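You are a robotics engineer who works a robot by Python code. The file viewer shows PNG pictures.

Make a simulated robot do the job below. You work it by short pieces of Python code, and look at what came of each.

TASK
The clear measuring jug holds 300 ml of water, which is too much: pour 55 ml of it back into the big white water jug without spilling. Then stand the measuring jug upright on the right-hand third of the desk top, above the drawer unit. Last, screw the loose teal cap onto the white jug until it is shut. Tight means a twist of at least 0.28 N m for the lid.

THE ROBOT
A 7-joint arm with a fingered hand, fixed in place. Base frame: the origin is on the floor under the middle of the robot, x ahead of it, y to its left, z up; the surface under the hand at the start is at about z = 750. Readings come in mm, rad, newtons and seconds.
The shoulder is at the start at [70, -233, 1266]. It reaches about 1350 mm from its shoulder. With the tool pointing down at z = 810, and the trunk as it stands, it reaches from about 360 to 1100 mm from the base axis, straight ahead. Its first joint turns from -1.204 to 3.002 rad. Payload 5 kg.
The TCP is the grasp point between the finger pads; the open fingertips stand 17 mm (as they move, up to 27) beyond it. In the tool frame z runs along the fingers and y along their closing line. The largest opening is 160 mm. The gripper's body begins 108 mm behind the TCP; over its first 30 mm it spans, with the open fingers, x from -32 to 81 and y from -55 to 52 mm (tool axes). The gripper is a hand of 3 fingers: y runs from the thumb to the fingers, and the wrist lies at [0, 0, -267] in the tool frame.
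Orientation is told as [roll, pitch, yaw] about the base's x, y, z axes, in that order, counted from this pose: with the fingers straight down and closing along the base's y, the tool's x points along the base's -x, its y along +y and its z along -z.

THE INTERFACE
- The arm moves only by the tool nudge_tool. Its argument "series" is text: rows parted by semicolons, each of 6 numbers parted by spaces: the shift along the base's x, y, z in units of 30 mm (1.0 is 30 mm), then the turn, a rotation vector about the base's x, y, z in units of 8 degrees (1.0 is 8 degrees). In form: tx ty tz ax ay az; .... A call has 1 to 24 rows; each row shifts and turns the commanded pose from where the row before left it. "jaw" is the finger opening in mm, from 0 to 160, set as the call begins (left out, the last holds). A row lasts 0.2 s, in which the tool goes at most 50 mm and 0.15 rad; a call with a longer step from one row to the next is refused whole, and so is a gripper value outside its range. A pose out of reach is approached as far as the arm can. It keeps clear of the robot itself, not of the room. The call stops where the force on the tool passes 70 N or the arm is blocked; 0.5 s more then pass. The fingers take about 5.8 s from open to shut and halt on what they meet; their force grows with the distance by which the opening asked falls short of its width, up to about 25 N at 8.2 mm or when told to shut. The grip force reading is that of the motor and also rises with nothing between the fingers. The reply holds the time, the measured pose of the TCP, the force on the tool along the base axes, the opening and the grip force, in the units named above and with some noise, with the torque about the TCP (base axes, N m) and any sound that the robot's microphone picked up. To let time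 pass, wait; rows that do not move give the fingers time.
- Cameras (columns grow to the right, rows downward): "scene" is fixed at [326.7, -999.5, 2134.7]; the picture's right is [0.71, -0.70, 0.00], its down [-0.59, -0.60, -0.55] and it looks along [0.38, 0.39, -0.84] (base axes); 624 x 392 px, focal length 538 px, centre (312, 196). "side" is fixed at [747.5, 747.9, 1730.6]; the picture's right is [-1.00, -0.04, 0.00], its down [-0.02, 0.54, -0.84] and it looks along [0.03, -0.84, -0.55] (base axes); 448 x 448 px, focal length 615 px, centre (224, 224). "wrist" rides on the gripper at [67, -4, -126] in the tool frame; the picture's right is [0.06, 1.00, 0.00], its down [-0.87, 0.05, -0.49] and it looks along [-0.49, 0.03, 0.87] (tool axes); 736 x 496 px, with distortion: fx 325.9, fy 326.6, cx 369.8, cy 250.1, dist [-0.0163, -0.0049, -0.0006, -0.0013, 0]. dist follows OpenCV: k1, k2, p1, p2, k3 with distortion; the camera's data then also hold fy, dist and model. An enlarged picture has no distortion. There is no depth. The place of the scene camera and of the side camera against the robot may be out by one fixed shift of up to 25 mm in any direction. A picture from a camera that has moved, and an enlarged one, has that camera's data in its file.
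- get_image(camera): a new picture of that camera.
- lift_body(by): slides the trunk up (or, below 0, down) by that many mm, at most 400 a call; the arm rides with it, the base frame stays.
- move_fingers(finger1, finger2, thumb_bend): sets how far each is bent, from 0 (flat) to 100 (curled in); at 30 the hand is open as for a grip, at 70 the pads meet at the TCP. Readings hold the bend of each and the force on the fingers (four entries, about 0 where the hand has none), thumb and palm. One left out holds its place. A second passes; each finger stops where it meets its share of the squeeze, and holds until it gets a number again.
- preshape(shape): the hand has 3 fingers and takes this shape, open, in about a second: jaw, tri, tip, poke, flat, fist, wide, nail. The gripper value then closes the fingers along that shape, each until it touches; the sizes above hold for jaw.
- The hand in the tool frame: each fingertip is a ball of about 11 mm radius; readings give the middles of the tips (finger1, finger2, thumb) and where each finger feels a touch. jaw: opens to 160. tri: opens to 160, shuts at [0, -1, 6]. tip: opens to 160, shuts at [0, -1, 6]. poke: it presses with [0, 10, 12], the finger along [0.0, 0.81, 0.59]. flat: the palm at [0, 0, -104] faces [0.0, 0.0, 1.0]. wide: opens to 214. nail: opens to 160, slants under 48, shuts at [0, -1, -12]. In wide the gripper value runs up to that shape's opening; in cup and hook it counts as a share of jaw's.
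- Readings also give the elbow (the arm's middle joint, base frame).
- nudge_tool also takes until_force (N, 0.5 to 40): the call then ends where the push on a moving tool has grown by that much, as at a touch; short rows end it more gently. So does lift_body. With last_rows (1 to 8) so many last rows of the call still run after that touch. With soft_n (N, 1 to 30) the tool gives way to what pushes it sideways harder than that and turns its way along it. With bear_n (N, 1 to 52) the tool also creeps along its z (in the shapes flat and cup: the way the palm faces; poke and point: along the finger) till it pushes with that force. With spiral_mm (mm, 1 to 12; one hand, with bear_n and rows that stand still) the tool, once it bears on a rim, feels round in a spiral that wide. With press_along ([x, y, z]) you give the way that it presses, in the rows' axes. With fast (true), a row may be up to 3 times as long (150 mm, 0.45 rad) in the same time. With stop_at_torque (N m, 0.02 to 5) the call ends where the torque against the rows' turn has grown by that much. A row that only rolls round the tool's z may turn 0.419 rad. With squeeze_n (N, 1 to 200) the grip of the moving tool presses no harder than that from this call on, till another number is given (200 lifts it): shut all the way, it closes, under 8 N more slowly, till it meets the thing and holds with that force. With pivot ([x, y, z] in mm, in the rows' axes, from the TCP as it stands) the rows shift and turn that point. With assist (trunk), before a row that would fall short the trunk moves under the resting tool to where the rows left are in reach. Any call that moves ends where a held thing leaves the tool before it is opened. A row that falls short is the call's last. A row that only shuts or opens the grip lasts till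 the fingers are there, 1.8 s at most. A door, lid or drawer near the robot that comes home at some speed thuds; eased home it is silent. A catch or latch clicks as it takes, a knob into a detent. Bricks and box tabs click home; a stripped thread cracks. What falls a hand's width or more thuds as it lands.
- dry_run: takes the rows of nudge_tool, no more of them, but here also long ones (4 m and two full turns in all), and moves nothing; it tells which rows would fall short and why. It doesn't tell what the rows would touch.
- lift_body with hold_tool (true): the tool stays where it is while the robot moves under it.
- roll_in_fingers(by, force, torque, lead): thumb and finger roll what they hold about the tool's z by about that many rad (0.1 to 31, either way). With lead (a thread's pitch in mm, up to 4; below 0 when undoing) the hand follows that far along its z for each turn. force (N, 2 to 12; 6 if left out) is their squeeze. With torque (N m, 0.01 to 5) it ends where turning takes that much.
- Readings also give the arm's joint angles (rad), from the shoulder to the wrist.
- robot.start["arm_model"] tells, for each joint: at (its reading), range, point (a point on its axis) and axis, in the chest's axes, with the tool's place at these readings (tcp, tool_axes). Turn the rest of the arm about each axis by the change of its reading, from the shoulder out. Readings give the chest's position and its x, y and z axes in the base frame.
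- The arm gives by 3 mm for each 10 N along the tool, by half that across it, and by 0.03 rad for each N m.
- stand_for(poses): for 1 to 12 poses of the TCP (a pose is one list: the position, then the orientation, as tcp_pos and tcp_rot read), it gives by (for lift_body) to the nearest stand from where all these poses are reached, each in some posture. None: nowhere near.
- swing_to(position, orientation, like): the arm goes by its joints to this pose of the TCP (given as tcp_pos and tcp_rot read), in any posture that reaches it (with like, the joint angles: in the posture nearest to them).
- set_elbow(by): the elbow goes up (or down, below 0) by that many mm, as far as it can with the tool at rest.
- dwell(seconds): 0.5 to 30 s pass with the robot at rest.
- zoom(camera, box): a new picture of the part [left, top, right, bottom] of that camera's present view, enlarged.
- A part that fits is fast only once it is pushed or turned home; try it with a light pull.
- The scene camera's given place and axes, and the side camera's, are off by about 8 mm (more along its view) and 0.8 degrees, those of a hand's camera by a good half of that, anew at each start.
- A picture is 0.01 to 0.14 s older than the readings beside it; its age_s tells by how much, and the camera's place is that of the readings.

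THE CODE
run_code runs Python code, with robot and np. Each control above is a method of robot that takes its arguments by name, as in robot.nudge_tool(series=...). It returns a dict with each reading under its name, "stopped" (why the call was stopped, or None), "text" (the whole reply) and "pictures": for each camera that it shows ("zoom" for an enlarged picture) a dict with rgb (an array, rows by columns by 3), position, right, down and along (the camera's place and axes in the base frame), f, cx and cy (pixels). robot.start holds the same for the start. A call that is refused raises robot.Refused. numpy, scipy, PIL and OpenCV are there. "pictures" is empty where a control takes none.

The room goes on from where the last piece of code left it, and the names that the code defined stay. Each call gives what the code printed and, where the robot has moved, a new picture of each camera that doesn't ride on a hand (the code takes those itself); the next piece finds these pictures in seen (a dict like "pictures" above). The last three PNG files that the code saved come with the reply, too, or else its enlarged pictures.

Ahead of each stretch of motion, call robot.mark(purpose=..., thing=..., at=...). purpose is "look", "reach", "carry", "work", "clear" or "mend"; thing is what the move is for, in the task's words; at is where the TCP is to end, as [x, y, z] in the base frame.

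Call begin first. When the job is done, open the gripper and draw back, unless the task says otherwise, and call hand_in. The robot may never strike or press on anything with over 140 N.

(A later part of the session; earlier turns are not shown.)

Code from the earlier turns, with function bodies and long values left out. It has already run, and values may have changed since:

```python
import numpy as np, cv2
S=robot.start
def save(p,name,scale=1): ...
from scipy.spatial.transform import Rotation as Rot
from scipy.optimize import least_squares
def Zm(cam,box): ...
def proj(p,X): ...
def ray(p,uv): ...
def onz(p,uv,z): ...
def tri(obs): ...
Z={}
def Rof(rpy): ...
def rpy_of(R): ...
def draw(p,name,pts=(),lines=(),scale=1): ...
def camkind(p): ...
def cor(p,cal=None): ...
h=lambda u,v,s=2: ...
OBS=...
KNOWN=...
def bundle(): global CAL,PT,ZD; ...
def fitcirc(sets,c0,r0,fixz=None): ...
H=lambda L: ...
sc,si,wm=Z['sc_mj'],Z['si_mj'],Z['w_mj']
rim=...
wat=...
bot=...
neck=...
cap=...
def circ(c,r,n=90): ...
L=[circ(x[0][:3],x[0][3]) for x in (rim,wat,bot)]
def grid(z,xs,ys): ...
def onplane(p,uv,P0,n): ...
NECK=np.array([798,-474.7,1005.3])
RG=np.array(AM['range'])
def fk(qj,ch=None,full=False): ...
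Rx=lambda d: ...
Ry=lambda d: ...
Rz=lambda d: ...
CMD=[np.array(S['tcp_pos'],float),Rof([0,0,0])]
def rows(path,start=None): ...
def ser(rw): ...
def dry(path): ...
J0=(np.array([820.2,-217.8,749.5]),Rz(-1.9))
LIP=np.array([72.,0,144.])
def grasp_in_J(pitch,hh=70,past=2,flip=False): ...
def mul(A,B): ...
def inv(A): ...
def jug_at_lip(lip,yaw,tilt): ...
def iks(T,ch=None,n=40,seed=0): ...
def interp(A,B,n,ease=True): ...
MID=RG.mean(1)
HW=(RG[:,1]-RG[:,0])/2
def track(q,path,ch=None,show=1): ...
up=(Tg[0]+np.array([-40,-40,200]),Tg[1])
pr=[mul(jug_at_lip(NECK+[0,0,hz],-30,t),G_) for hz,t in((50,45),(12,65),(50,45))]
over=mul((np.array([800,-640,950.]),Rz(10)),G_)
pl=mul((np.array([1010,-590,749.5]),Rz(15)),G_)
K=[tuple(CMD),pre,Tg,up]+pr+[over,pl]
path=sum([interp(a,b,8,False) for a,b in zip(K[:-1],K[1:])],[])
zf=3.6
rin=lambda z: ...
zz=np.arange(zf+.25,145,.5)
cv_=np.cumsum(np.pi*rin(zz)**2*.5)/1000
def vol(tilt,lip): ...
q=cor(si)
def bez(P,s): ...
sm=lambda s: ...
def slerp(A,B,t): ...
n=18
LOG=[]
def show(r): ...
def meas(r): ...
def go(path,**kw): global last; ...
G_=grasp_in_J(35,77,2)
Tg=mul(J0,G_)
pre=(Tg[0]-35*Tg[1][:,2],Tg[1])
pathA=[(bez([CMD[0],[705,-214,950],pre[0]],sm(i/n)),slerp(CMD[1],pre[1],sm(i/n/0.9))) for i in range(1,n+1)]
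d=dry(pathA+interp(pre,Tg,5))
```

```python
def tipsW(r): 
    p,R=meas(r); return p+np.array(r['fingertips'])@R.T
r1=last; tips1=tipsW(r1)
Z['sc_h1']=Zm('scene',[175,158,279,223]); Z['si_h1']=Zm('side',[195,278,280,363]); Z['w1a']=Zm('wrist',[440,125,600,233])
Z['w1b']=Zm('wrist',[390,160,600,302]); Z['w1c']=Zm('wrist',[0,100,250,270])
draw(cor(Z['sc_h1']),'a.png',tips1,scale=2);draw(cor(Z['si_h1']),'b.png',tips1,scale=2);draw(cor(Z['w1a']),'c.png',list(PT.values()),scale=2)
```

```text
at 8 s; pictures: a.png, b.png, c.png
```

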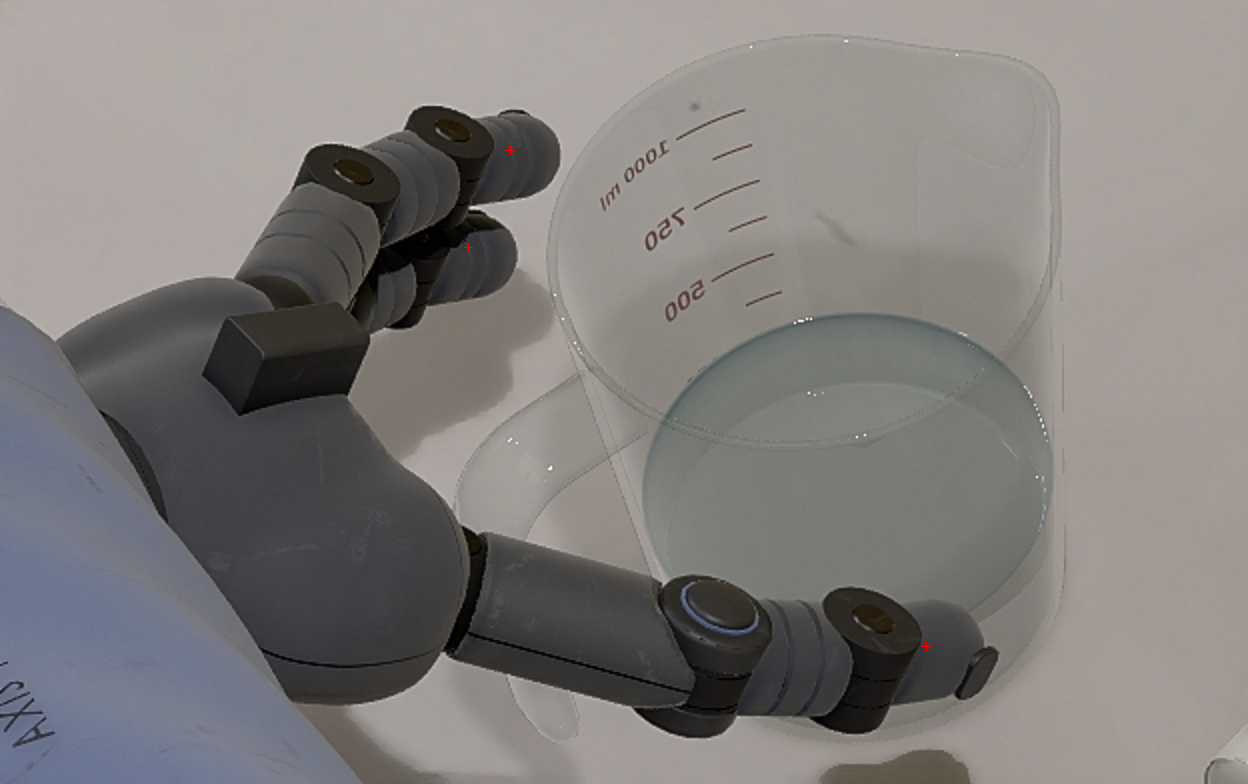

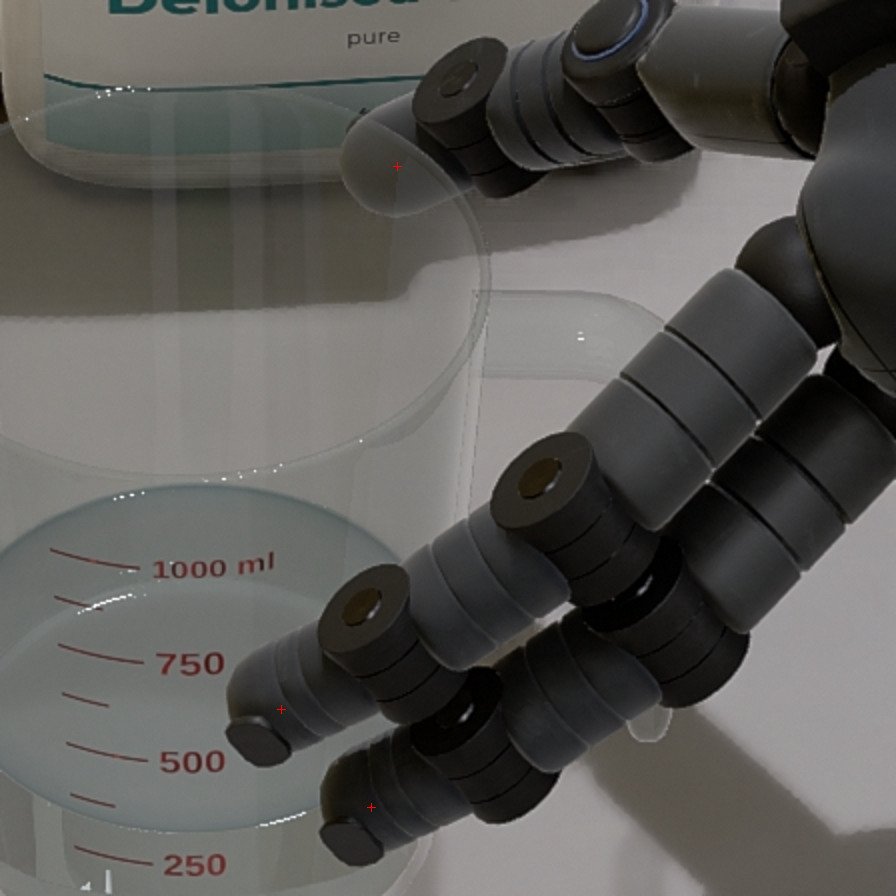

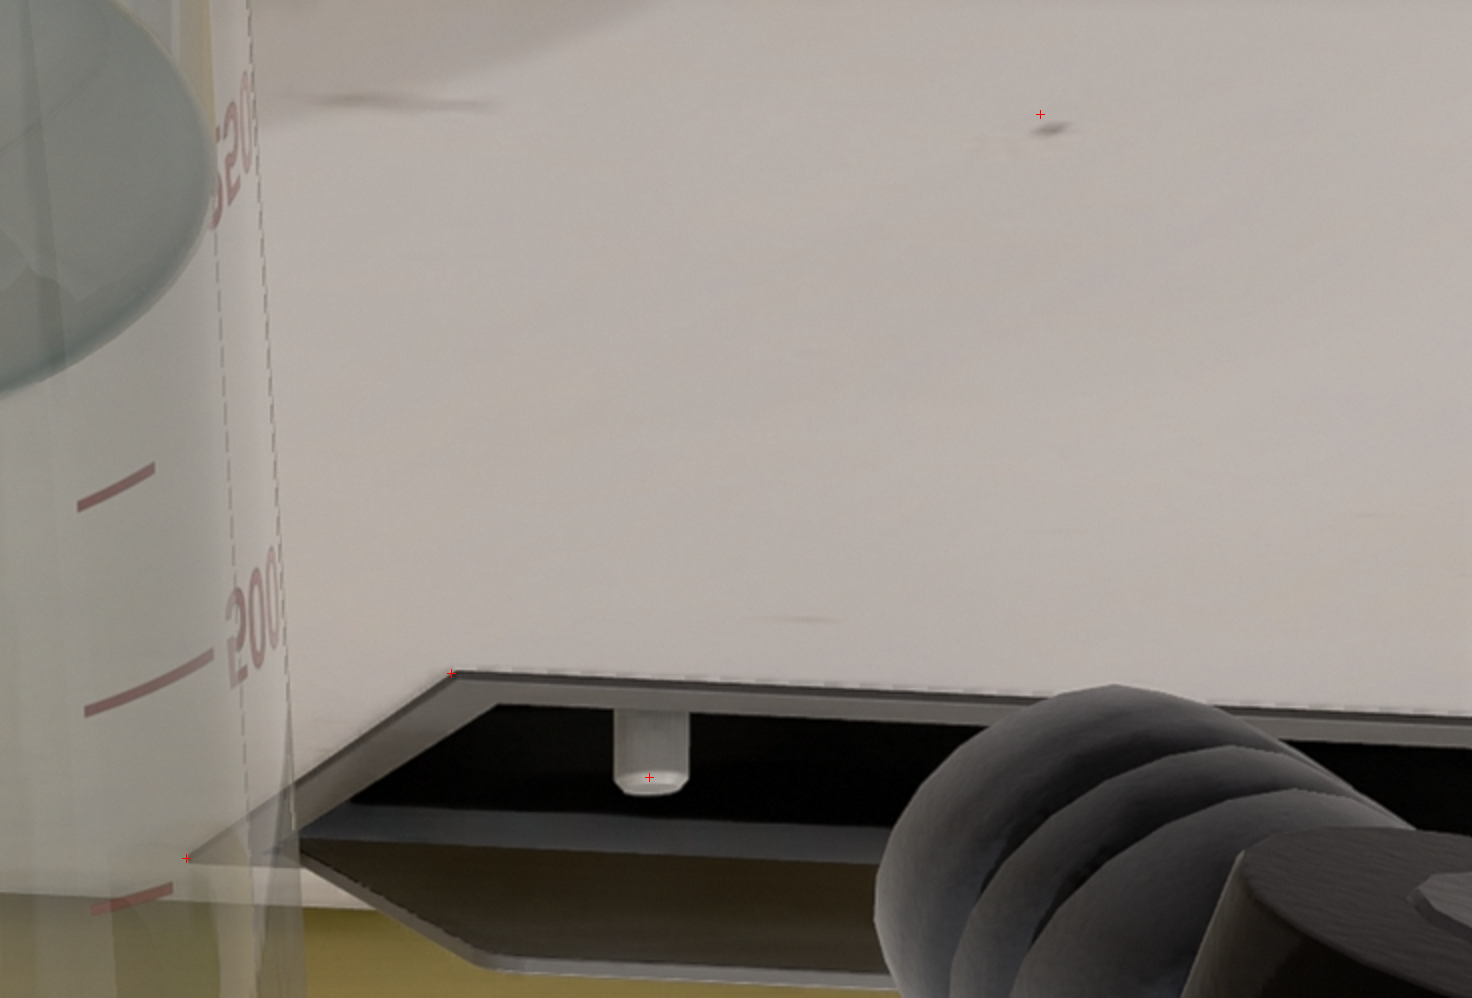

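```python
MK={}
for n_,a,b in [(1000,(589,122),(262,473)),(875,(596,157),(265,515)),(750,(604,193),(269,558)),(625,(611,229),(273,602)),(500,(618,266),(276,646)),(375,(625,304),(280,692))]:
    MK[n_]=tri([(cor(sc),h(*a)),(cor(si),h(*b))])[0]
    OBS['m%d'%n_]=[(sc,h(*a),1),(si,h(*b),1)]
Z['si_lab']=Zm('side',[192,230,267,305])
draw(cor(Z['w1b']),'a.png',list(MK.values()),scale=2);save(Z['w1c'],'b.png',2);save(Z['si_lab'],'c.png',2)
```

```text
at 8 s; pictures: a.png, b.png, c.png
```

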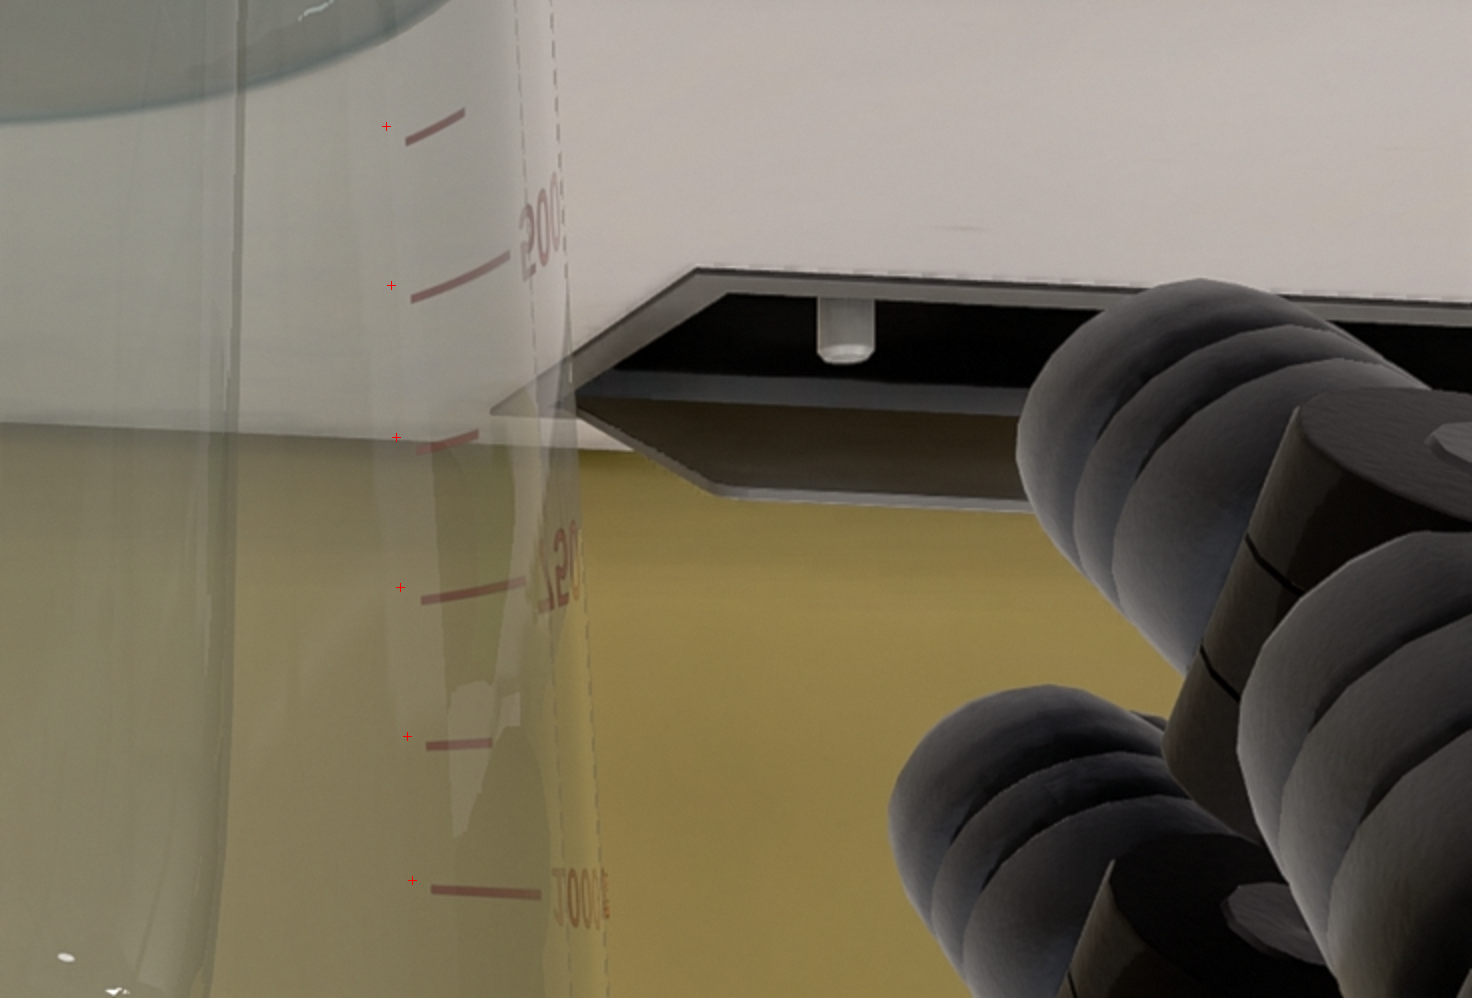

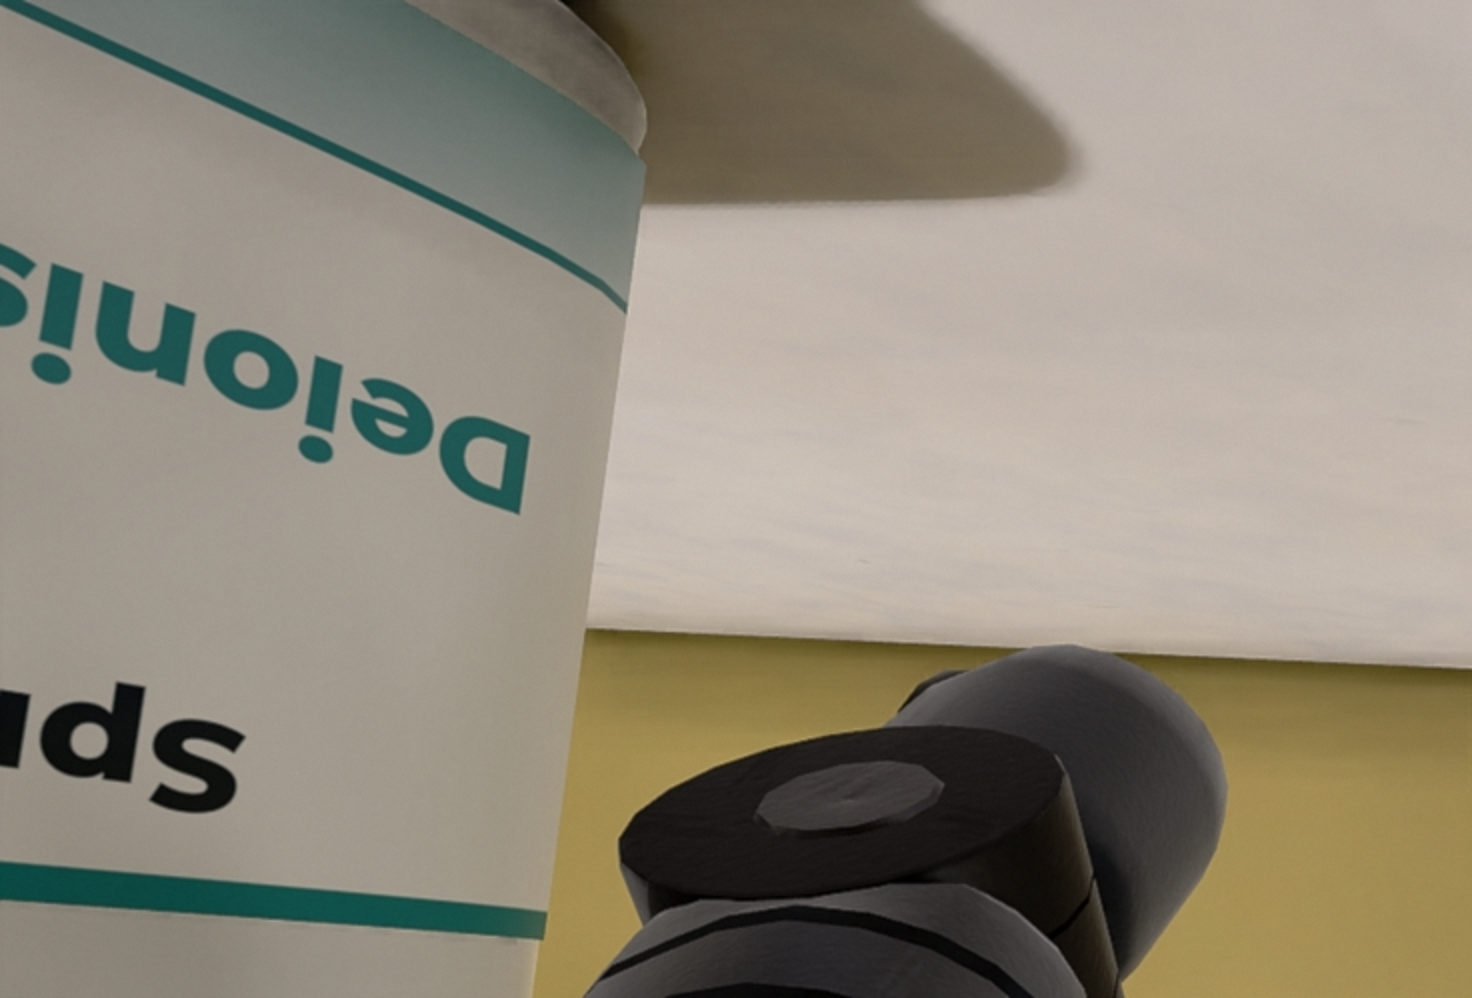

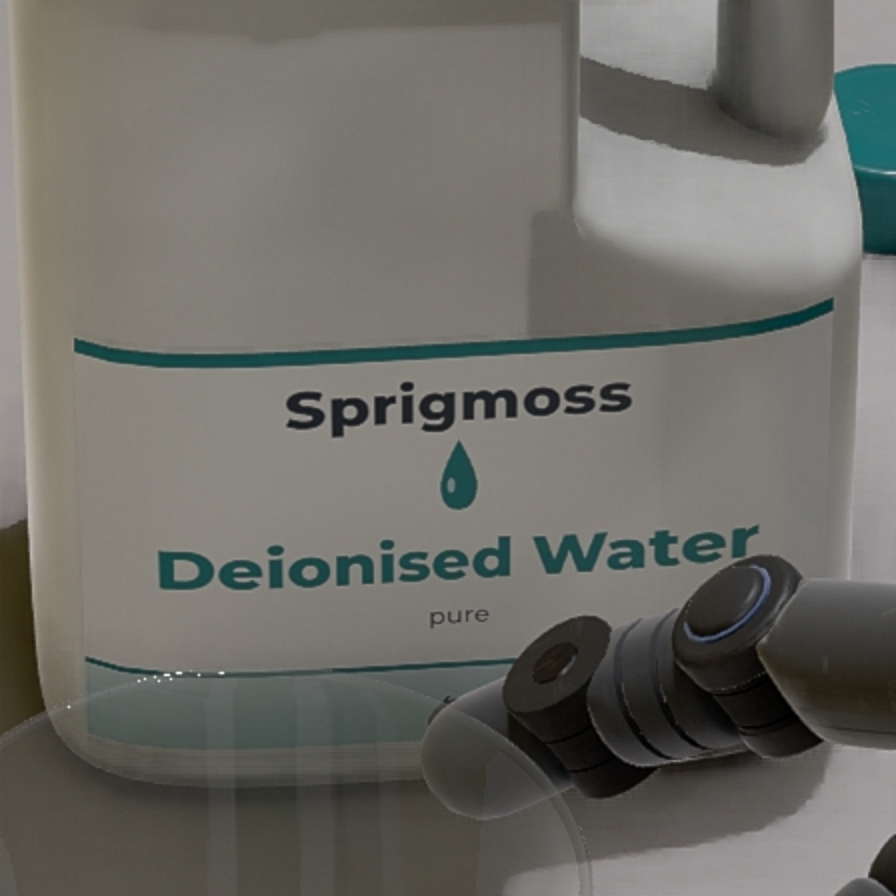

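```python
for n_,uv in [(375,(406,143)),(500,(411,300)),(625,(416,451)),(750,(421,601)),(875,(426,747)),(1000,(431,889))]:
    OBS['m%d'%n_].append((Z['w1b'],h(*uv),1))
OBS['t1'].append((Z['w1a'],h(456,672),2));OBS['t2'].append((Z['w1a'],h(187,860),2));OBS['pin'].append((Z['w1a'],h(652,787),2));OBS['d_s1'].append((Z['w1a'],h(1050,130),1.5))
OBS['i1']=[(Z['w1c'],h(316,449),1),(Z['si_lab'],h(276,550),1)]
OBS['i2']=[(Z['w1c'],h(51,368),1),(Z['si_lab'],h(385,545),1)]
KNOWN+=[(tips1[0],Z['sc_h1'],h(476,256),2.5),(tips1[1],Z['sc_h1'],h(517,155),2.5),(tips1[2],Z['sc_h1'],h(934,650),2.5),
 (tips1[2],Z['si_h1'],h(396,162),2.5),(tips1[1],Z['si_h1'],h(281,699),3),(tips1[0],Z['si_h1'],h(374,799),3)]
bundle()
def refit():
    global rim,wat,bot,neck,cap
    rim=fitcirc([(sc,H([(391,268),(660,46),(640,462),(500,432),(420,362),(800,405),(412,187),(520,80)])),
     (si,H([(657,230),(400,413),(540,381),(250,386),(380,57),(600,122)])),
     (wm,H([(432,630),(1027,660),(720,352),(570,395),(900,406),(475,778),(985,790),(462,510)]))],[810,-200,890],60)
    wat=fitcirc([(sc,H([(487,507),(897,485),(700,324),(686,664),(560,630),(820,620),(560,370),(820,352)])),
     (si,H([(170,570),(612,570),(392,413),(390,726),(250,694),(540,682),(250,448)])),
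     (wm,H([(541,490),(968,515),(760,714),(600,644),(900,660)]))],[810,-200,790],52)
    bot=fitcirc([(sc,H([(700,755),(560,709),(850,702),(620,744),(790,738)])),
     (si,H([(395,857),(250,822),(540,820)])),
     (wm,H([(760,256),(660,283),(880,296)]))],[810,-200,750],52)
    neck=fitcirc([(Z['sc_neck'],[(262.5,196),(366.5,196),(314.5,151.5),(314.5,239.5)]),(Z['si_neck'],[(173.5,178),(281.5,179),(227,151),(227,206)]),(Z['w_neck'],[(230,232),(448,290),(295,163),(382,358)])],PT['neck'],20)
    cap=fitcirc([(Z['sc_cap'],[(239,72),(338,70),(288,26)]),(Z['si_cap'],[(217,211),(271,241),(220,268)]),(Z['w_cap'],[(425,300),(475,245),(545,417),(470,385)])],PT['cap'],20)
    print('rim',rim,'\nwater',wat,'\nbot',bot,'\nneck',neck,'\ncap',cap)
    print('spout',tri([(cor(si),h(58,218)),(cor(wm),h(717,973)),(cor(sc),h(889,85))]))
    print('handle end',tri([(cor(si),h(797,640)),(cor(wm),h(785,80)),(cor(sc),h(395,738))]))
refit()
```

```text
neck 0 [0.  0.4]; neck 1 [ 0.4 -0.3]; neck 2 [2.3 2.7]; cap 0 [-0.2  0.4]; cap 1 [ 2.2 -0.4]; cap 2 [0.4 3. ]; d_c1 0 [ 0.7 -0.3]; d_c1 1 [-0.4  0.3]; d_c1 2 [ 0.2 -1.1]; d_c2 0 [-0.2 -0.1]; d_c2 1 [-0.  -0.5]; d_s0 0 [ 0.1 -0.1]; d_s0 1 [0.1 0.1]; t1 0 [0.9 0.7]; t1 1 [0.2 0.5]; t1 2 [ 0.3 -0.2]; t1 2 [-0.3  2.9]; t2 0 [ 0.1 -0.1]; t2 1 [-0.2  0. ]; t2 2 [-0.3 -0.5]; t2 2 [0.9 1.2]; pin 0 [-0.1 -0.4]; pin 1 [ 0.1 -0.3]; pin 2 [-0.1  0.2]; pin 2 [ 0.2 -0.7]; d_s1 0 [-0.1 -0. ]; d_s1 2 [-0.3  0.2]; d_s1 2 [ 0.2 -0.1]; d_s2 0 [0.3 0. ]; d_s2 2 [0.4 0.3]; d_s2 1 [ 0.4 -0.2]; m1000 0 [-0.2  0. ]; m1000 1 [-0.1 -0.1]; m1000 2 [-0. -0.]; m875 0 [-0.1 -0.1]; m875 1 [ 0.  -0.1]; m875 2 [ 0.  -0.1]; m750 0 [-0.5 -0.3]; m750 1 [-0.2 -0.2]; m750 2 [-0.1 -0.2]; m625 0 [-0.4 -0. ]; m625 1 [-0.3 -0.3]; m625 2 [-0.  -0.1]; m500 0 [-0.2 -0.3]; m500 1 [-0.  -0.2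]; m500 2 [-0.  -0.1]; m375 0 [-0.  -0.3]; m375 1 [-0.  -0.3]; m375 2 [ 0.  -0.2]; i1 2 [-0.2  0.3]; i1 1 [-0.3  0.7]; i2 2 [-0.  0.]; i2 1 [-0.  0.]; K 0 [2.4 2.1]; K 0 [0.7 2.8]; K 0 [ 1.2 -1.5]; K 1 [-2.5  5.5]; K 1 [2.8 2.4]; K 1 [-0.7 -3.4]; K 0 [-1.3 -1.4]; K 0 [-0.6  0.7]; K 0 [-1.2  0.9]; K 1 [ 1.2 -0.9]; K 1 [0.5 1.7]; K 1 [-1.   0.4]; 
cost 16.51852685392419 zd 749.1782490655886 0.7797710457256632
[[ 2.0094 -1.5135 24.1301  0.0163 -0.0013 -0.0044]
 [-5.518   2.8158 -8.5212 -0.0045 -0.0043  0.0027]
 [-1.8198 -4.4475 -1.3952  0.0017  0.0091  0.0049]]
neck [ 797.6 -473.5 1005.1] [0.6 1.  0.8]
cap [ 698.  -630.5  771.1] [1.  1.3 1.5]
d_c1 [ 648.  -757.7  749.2] [1.  1.3 0.9]
d_c2 [1250.6 -756.5  749.1] [1.3 1.5 0.9]
d_s0 [1137.7 -572.9  749.2] [1.  1.2 0.9]
t1 [1063.8  -55.4  750.2] [0.7 0.8 0.8]
t2 [1202.8  -55.1  750.4] [0.9 0.9 0.8]
pin [1082.7  -17.6  760.5] [0.7 0.8 0.8]
d_s1 [884.6 -70.9 749.2] [0.7 0.8 0.7]
d_s2 [ 895.  -288.1  749.1] [0.6 0.8 0.8]
m1000 [ 843.9 -162.   871. ] [0.5 0.6 0.6]
m875 [ 843.6 -162.8  858.1] [0.5 0.6 0.6]
m750 [ 843.2 -163.6  844.7] [0.5 0.6 0.6]
m625 [ 842.8 -164.4  830.8] [0.5 0.6 0.6]
m500 [ 842.5 -165.3  816.7] [0.5 0.6 0.6]
m375 [ 842.  -166.1  801.8] [0.6 0.6 0.7]
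i1 [ 827.  -409.7  815.2] [0.7 1.  0.7]
i2 [ 805.  -412.8  815.1] [0.7 1.1 0.7]
rim (array([ 819.91, -215.7 ,  894.49,   59.6 ]), np.float64(0.51)) 
water (array([ 820.6 , -215.95,  793.04,   50.63]), np.float64(0.31)) 
bot (array([ 820.45, -216.06,  750.73,   50.64]), np.float64(0.44)) 
neck (array([ 797.72, -473.42, 1005.26,   21.02]), np.float64(0.16)) 
cap (array([ 697.45, -630.9 ,  770.51,   23.01]), np.float64(0.17))
spout (array([ 892.90396666, -217.66653308,  892.93859048]), [0.3585169043482528, 0.39722477314911464, 0.5559753845796142])
handle end (array([ 726.95225411, -212.13295199,  776.9049571 ]), [0.4423035813348257, 0.8711375623325718, 0.770716848947709])
at 8 s; pictures: none, as the robot has not moved
```

```python
J0=(np.array([820.3,-215.9,749.5]),Rz(-1.9)); NECK=np.array([797.7,-473.4,1005.2])
Tg=mul(J0,G_)
OFF=np.array([-1.2,1.9,1.2])
r=go(interp(tuple(CMD),(Tg[0]-OFF,Tg[1]),5),jaw=124)
if not r['stopped'] and max(r['finger forces'])<1:
    r=go([tuple(CMD)]*4,jaw=92)
Z['a']=Zm('scene',[175,158,279,223]); Z['b']=Zm('side',[172,280,267,375]); w2=robot.get_image(camera='wrist')['pictures']['wrist']
L=[circ(x[0][:3],x[0][3]) for x in (rim,wat,bot)]
draw(cor(Z['a']),'a.png',lines=L,scale=2);draw(cor(Z['b']),'b.png',lines=L,scale=2);draw(cor(w2),'c.png',lines=L,scale=1.7)
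```

```text
{'t': 9.3, 'tcp_pos': [809.6, -213.8, 835.6], 'tcp_rot': [-0.001, -0.957, -0.036], 'ft_force': [-0.5, 0.4, 0.3], 'torque': [-0.02, -0.01, -0.02], 'grip_width': 122.4, 'grip_force': 0.0, 'finger forces': [0.0, 0.0, 0.0, 0.0, 0.1, 0.0], 'fingertips': [[15.0, 72.1, 7.5], [-15.8, 72.0, 6.9], [0.3, -73.1, 5.1]], 'joint angles': [1.611, 0.81, -2.121, 2.129, -0.557, -1.127, 0.899], 'elbow': [482.0, -618.4, 1262.1], 'chest position': [6.1, -5.0, 1266.5]}
EXTRA ["joints allow a turn about the tool's z of: [5.061, -4.189]"]
  err [-2.   3.7  2. ] [-0.03  0.17 -0.21]
{'t': 10.8, 'tcp_pos': [809.6, -213.9, 835.3], 'tcp_rot': [-0.007, -0.961, -0.032], 'ft_force': [0.2, 0.0, 0.3], 'mean force': [-0.23, 0.0, 0.07], 'torque': [-0.11, -0.01, -0.04], 'grip_width': 100.9, 'grip_force': 25.3, 'finger forces': [10.7, 12.7, 0.0, 0.1, 23.6, 0.0], 'fingertips': [[15.5, 59.5, 7.2], [-15.1, 63.3, 5.8], [-0.1, -64.3, 5.3]], 'joint angles': [1.611, 0.808, -2.121, 2.129, -0.56, -1.131, 0.902], 'elbow': [481.0, -616.0, 1264.1], 'chest position': [6.2, -4.8, 1266.6]}
EXTRA ['touch: [[14.0, 52.1, 8.2], [-15.3, 55.1, 4.9], [-1.6, -55.5, 5.7]]', "joints allow a turn about the tool's z of: [5.061, -4.189]"]
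  err [-2.   3.6  1.7] [-0.23 -0.05 -0.26]
at 11 s; pictures: scene, side, a.png, b.png, c.png
```

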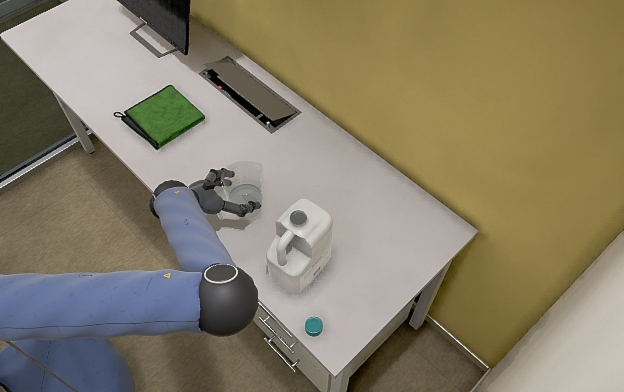

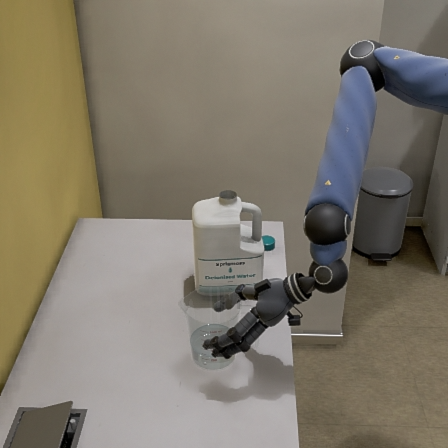

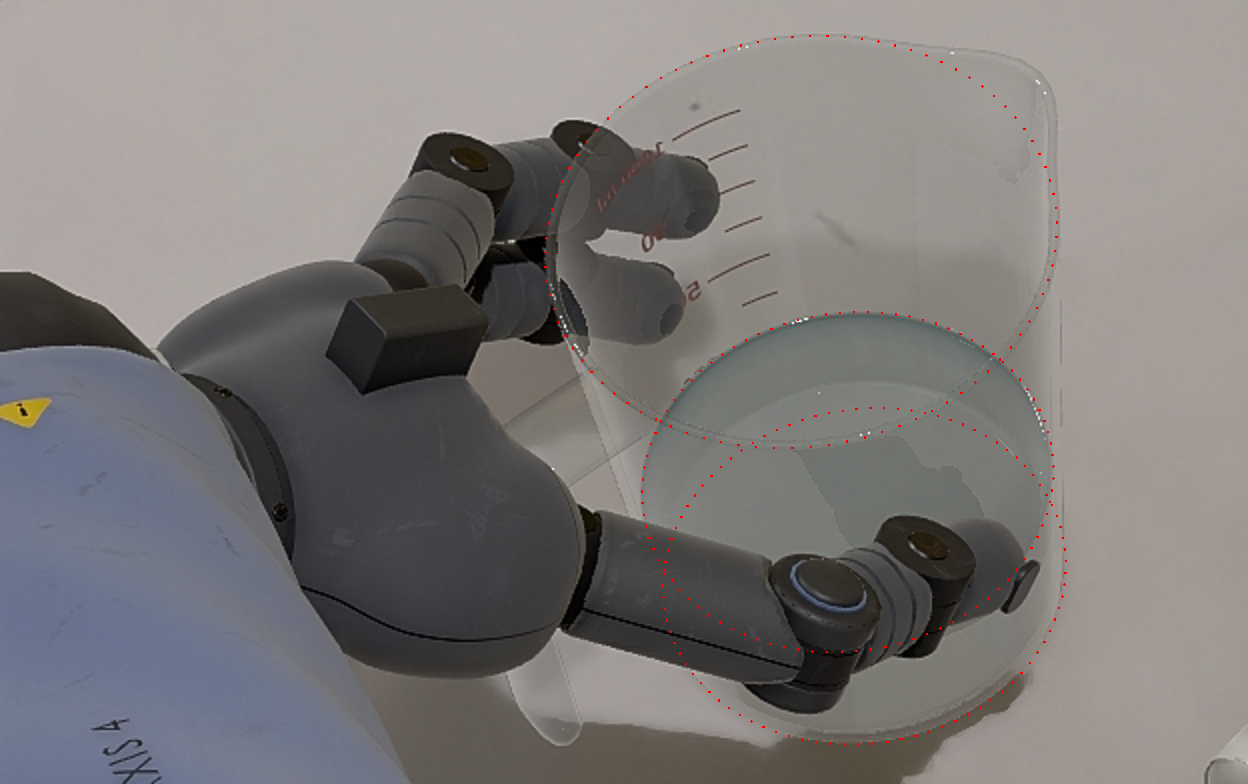

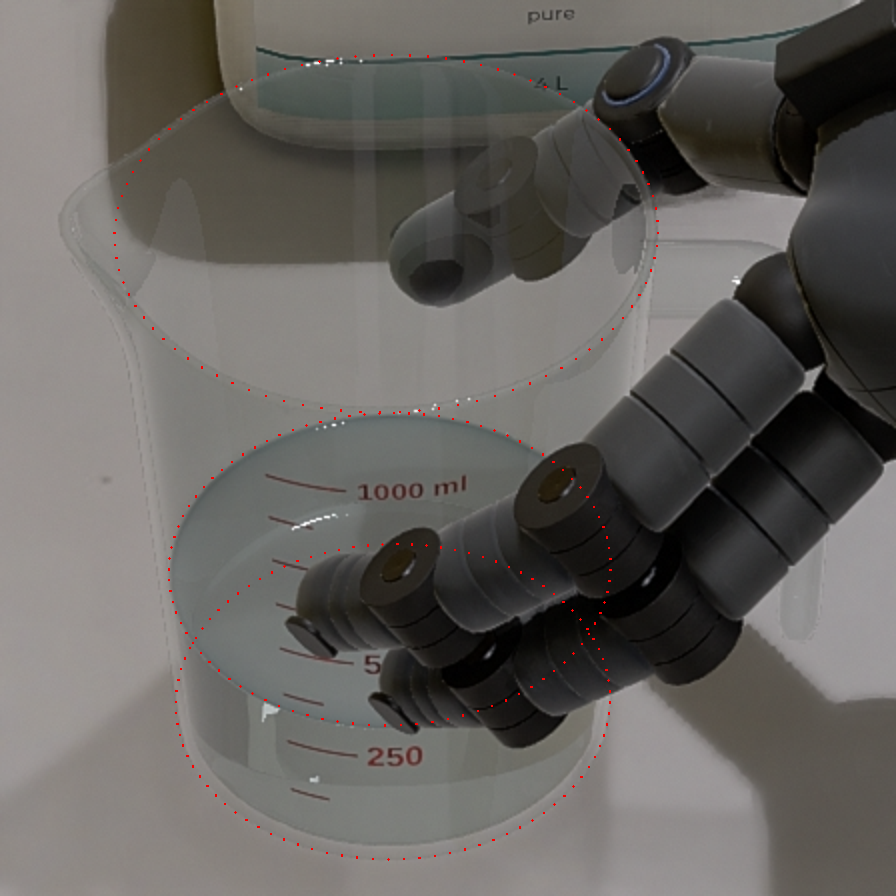

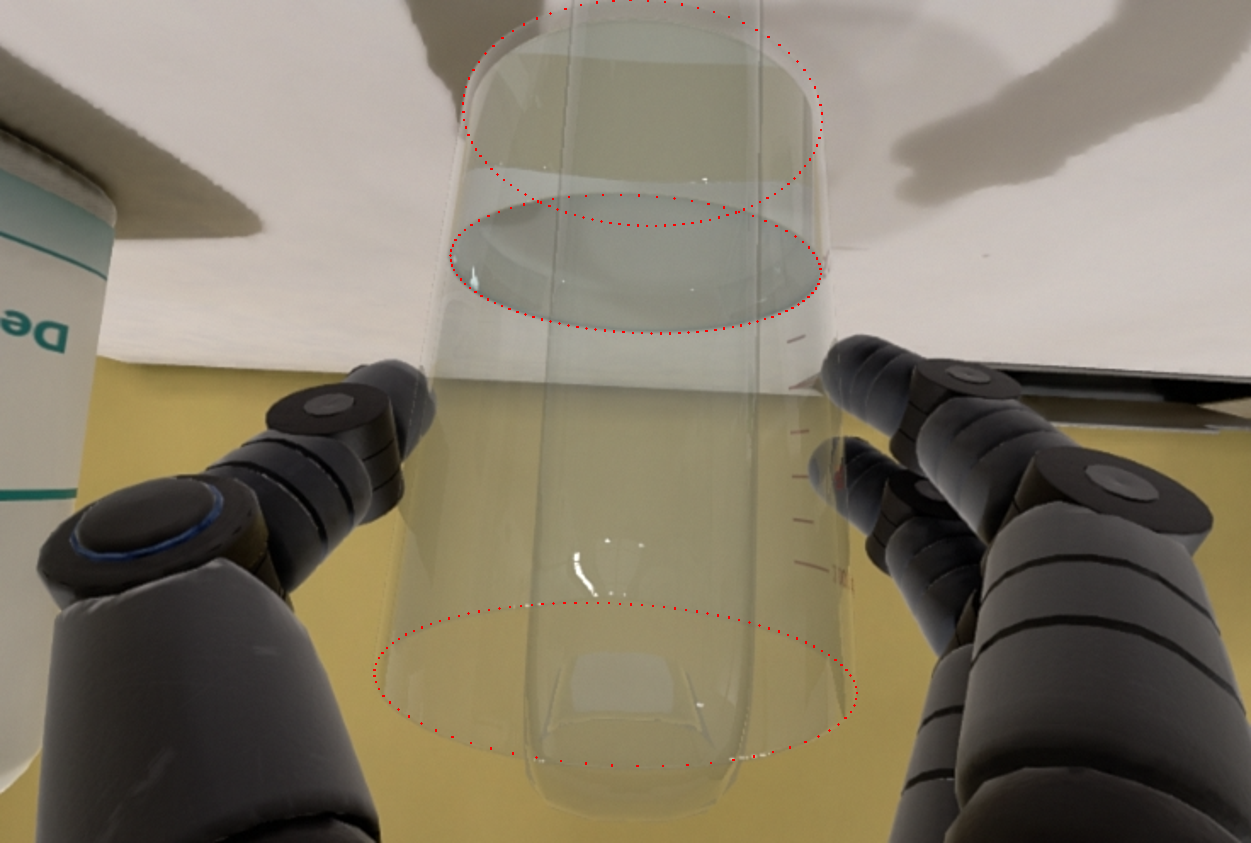

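```python
from scipy import ndimage as ndi
WB=[400,180,560,360]
za=Zm('wrist',WB)
r=robot.dwell(seconds=1.5); show(r); rg=r
zb=Zm('wrist',WB)
def redblobs(p,th=10,minn=25):
    a=p['rgb'].astype(float); s=a[...,0]-a[...,1]; s=ndi.gaussian_filter(s,1)-ndi.median_filter(s,25)
    lab,n=ndi.label(s>th); out=[]
    for i in range(1,n+1):
        m=lab==i
        if m.sum()>=minn:
            y,x=np.nonzero(m);w=s[m]; out.append(((x*w).sum()/w.sum(),(y*w).sum()/w.sum(),m.sum()))
    return np.array(out).round(1)
print(redblobs(za,6));print(redblobs(zb,6))
save(zb,'a.png',2)
```

```text
{'t': 12.3, 'tcp_pos': [809.6, -213.9, 835.3], 'tcp_rot': [-0.007, -0.961, -0.032], 'ft_force': [0.4, 0.7, -0.6], 'mean force': [-0.62, -0.16, -0.18], 'torque': [-0.16, -0.02, -0.01], 'grip_width': 100.9, 'grip_force': 24.8, 'finger forces': [10.7, 12.7, 0.0, 0.0, 23.6, 0.1], 'fingertips': [[15.5, 59.5, 7.2], [-15.1, 63.3, 5.8], [-0.1, -64.3, 5.3]], 'joint angles': [1.611, 0.808, -2.121, 2.129, -0.559, -1.131, 0.901], 'elbow': [481.0, -616.0, 1264.1], 'chest position': [6.2, -4.8, 1266.6]}
EXTRA ['touch: [[14.2, 52.3, 8.1], [-15.4, 55.5, 4.9], [-1.1, -56.0, 5.8]]']
[[332.9  54.1 155. ]
 [347.1 127.1 286. ]
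 [412.8 174.6  27. ]
 [340.1 204.1 162. ]
 [483.6 214.9  33. ]
 [406.4 227.8  67. ]
 [488.2 243.8 160. ]
 [404.1 277.6 493. ]
 [339.6 276.9 140. ]
 [345.  348.4 178. ]
 [424.2 359.1  30. ]
 [357.1 421.2 303. ]
 [426.7 456.9  34. ]]
[[332.8  54.1 145. ]
 [346.8 127.2 274. ]
 [340.1 204.  157. ]
 [483.4 215.   32. ]
 [406.  229.6  48. ]
 [487.9 243.5 151. ]
 [403.9 277.7 485. ]
 [339.3 276.9 135. ]
 [344.9 348.4 173. ]
 [423.5 358.8  25. ]
 [356.9 421.1 295. ]
 [426.7 458.2  33. ]]
at 12 s; pictures: scene, side, a.png
```

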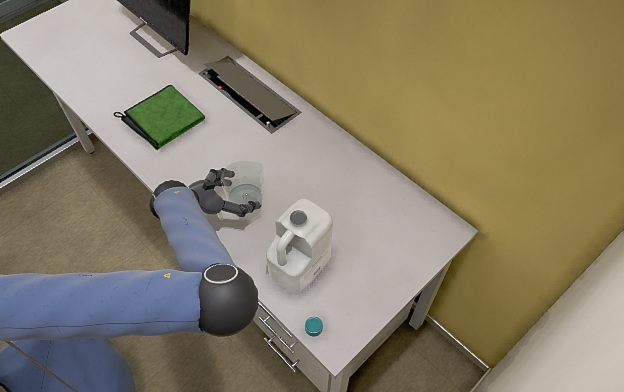

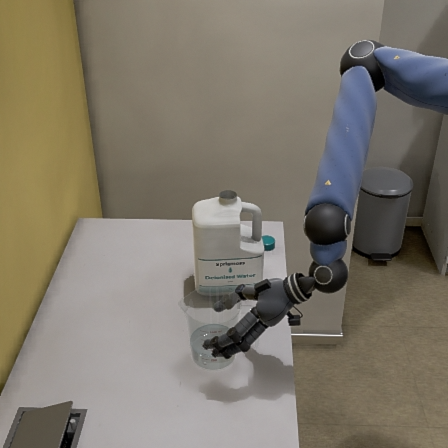

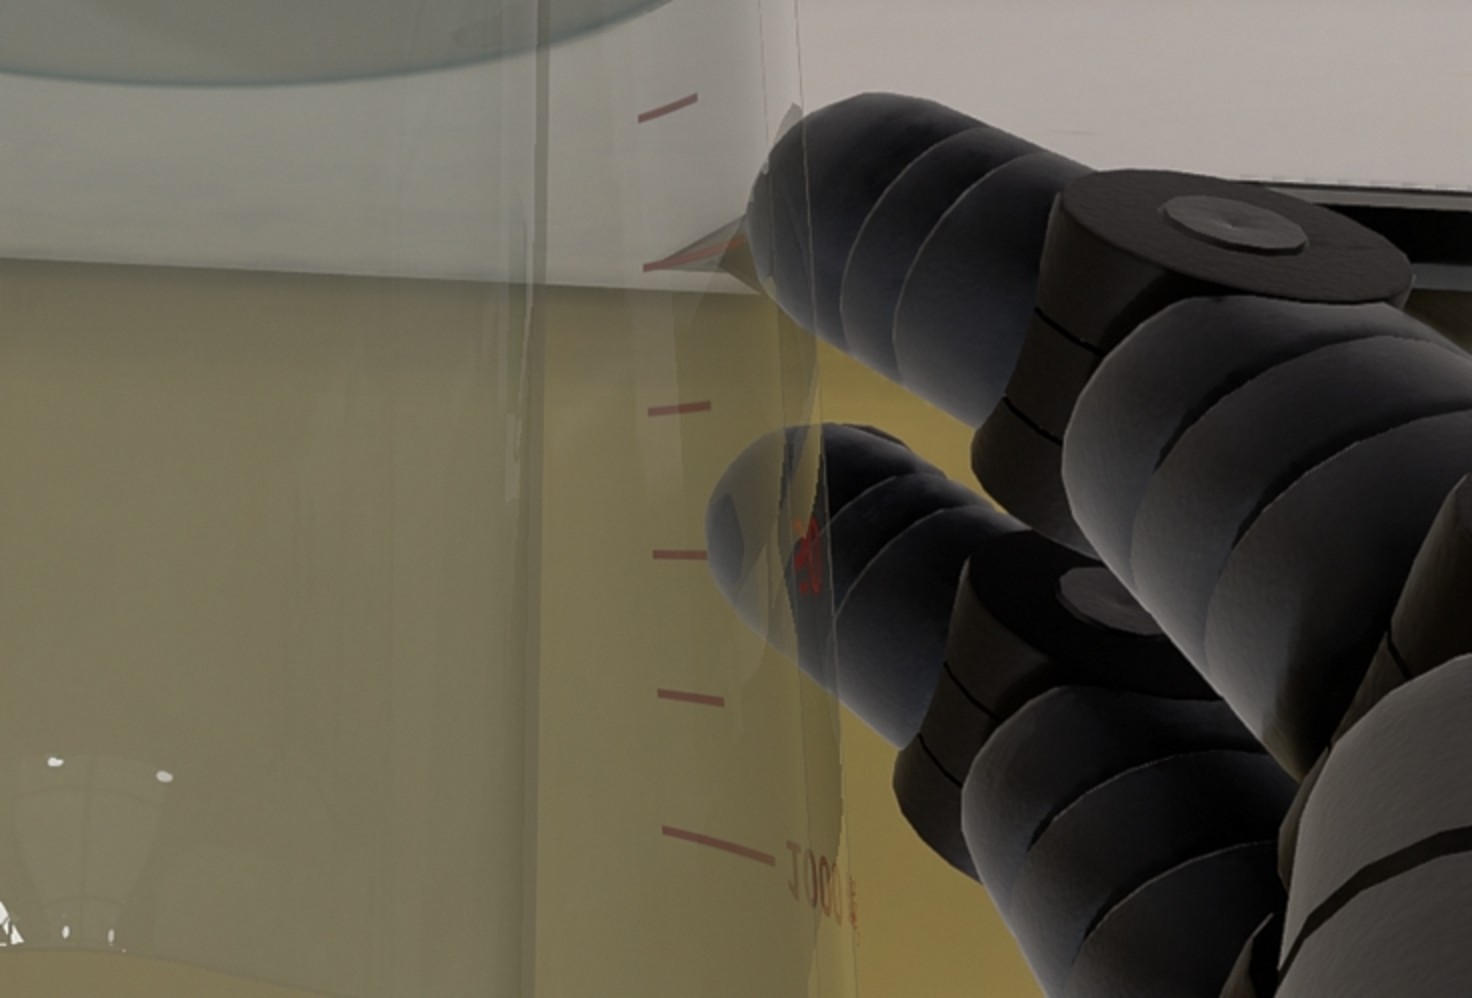

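```python
J1=(J0[0]+[-0.2,0.1,0],Rz(-1.0))
G_=mul(inv(J1),meas(rg))
ro=lambda z:50.1+z*(59.5-50.1)/145
JP=np.vstack([circ([0,0,z],ro(z),48) for z in np.linspace(0,145,16)]+[np.array([[73,0,143],[67,0,130],[61,0,117],[-100,0,28],[-100,0,80],[-95,0,133]])])
def sd_white(P):
    Q=(P-NECK)@Rz(7.5)
    def box(c,hh):
        d=np.abs(Q-c)-hh; return np.linalg.norm(np.maximum(d,0),axis=1)+np.minimum(d.max(1),0)
    def caps(a,b,r):
        a=np.array(a,float);b=np.array(b,float);t=np.clip((Q-a)@(b-a)/((b-a)@(b-a)),0,1);return np.linalg.norm(Q-a-t[:,None]*(b-a),axis=1)-r
    rr=np.hypot(Q[:,0],Q[:,1])-21.5
    dn=np.hypot(np.maximum(rr,0),np.maximum(Q[:,2],0))
    return np.min([box([0,0,-190],[87,58,66]),box([28,0,-140],[59,58,114]),box([0,0,-30],[34,34,14]),caps([-25,0,-33],[-55,0,-38],14),caps([-55,0,-38],[-70,0,-58],14),caps([-70,0,-58],[-70,0,-130],14),dn],axis=0)
mj=lambda s:(lambda t:t**3*(10-15*t+6*t*t))(np.clip(s,0,1))
YAW=-10
Jpre=jug_at_lip(NECK+[-5,1,48],YAW,42); Tpre=mul(Jpre,G_)
M0=meas(rg); n=24
pm=[(bez([M0[0],M0[0]+[0,0,200],Tpre[0]+[15,130,25],Tpre[0]],sm(i/n)),slerp(M0[1],Tpre[1],sm((i/n-0.25)/0.75))) for i in range(1,n+1)]
def clear(pm):
    out=[]
    for T in pm:
        Jx=mul(T,inv(G_)); out.append(sd_white(JP@Jx[1].T+Jx[0]).min())
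    return np.round(out)
print(clear(pm))
def tocmd(pm,M0):
    dR=M0[1].T@CMD[1]; dp=CMD[0]-M0[0]
    return [(p+dp,R@dR) for p,R in pm]
pB=tocmd(pm,M0); print(np.abs(rows(pB)).max(0))
d=dry(pB)
if 'every row' in d['text'] and clear(pm).min()>20:
    robot.mark(purpose='carry',thing='clear measuring jug',at=Tpre[0].round().tolist())
    r=go(pB)
    zc=Zm('wrist',WB); print(redblobs(zc,6))
    def jl(J): return [circ([0,0,145],59.5)@J[1].T+J[0],circ([0,0,0.8],50.3)@J[1].T+J[0],circ(NECK,21,40)]
    Jn=mul(meas(r),inv(G_)); print('lip',Jn[0]+Jn[1]@LIP-NECK)
    Z['a']=Zm('scene',[215,170,335,245]); Z['b']=Zm('side',[205,105,320,220]); w3=robot.get_image(camera='wrist')['pictures']['wrist']
    lp=[Jn[0]+Jn[1]@LIP]
    draw(cor(Z['a']),'a.png',lp,lines=jl(Jn),scale=2);draw(cor(Z['b']),'b.png',lp,lines=jl(Jn),scale=2);draw(cor(w3),'c.png',lp,lines=jl(Jn),scale=1.7)
```

```text
[135. 135. 134. 133. 131. 128. 124. 119. 112. 103.  92.  80.  67.  54.  43.  37.  34.  34.  36.  34.  34.  31.  29.  29.]
[0.33768142 0.63295405 0.73822761 0.04180135 0.43412359 0.08914219]
every row is in reach
fingertips at the last pose, as now bent (base frame): [[693.0, -395.0, 1054.0], [722.0, -396.0, 1061.0], [684.0, -518.0, 1060.0]]
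{'t': 18.1, 'tcp_pos': [694.4, -453.4, 1064.4], 'tcp_rot': [-0.012, -0.225, -0.183], 'ft_force': [-0.2, -0.5, -4.8], 'torque': [-0.01, -0.07, 0.02], 'grip_width': 100.1, 'grip_force': 25.4, 'finger forces': [10.2, 12.6, 0.0, 0.0, 23.2, 0.1], 'fingertips': [[14.7, 59.7, 6.1], [-14.7, 61.5, 6.0], [-0.1, -64.3, 5.3]], 'joint angles': [2.295, 1.093, -2.159, 2.053, -1.393, 0.099, 1.08], 'elbow': [297.0, -714.9, 1438.8], 'chest position': [4.8, -7.5, 1266.1]}
EXTRA ['touch: [[13.7, 51.1, 7.4], [-14.8, 54.9, 4.6], [-0.8, -55.6, 5.4]]', "joints allow a turn about the tool's z of: [1.92, -4.014]"]
  err [-1.9  3.5  0.9] [-0.05  0.12  0.03]
[[335.5  54.9  69. ]
 [340.8 130.3 186. ]
 [337.4 206.  179. ]
 [402.2 277.1 499. ]
 [338.8 278.6 163. ]
 [343.9 350.2 205. ]
 [355.5 422.9 323. ]]
lip [-4.84732324  1.0801888  46.92173151]
at 18 s; pictures: scene, side, a.png, b.png, c.png
```

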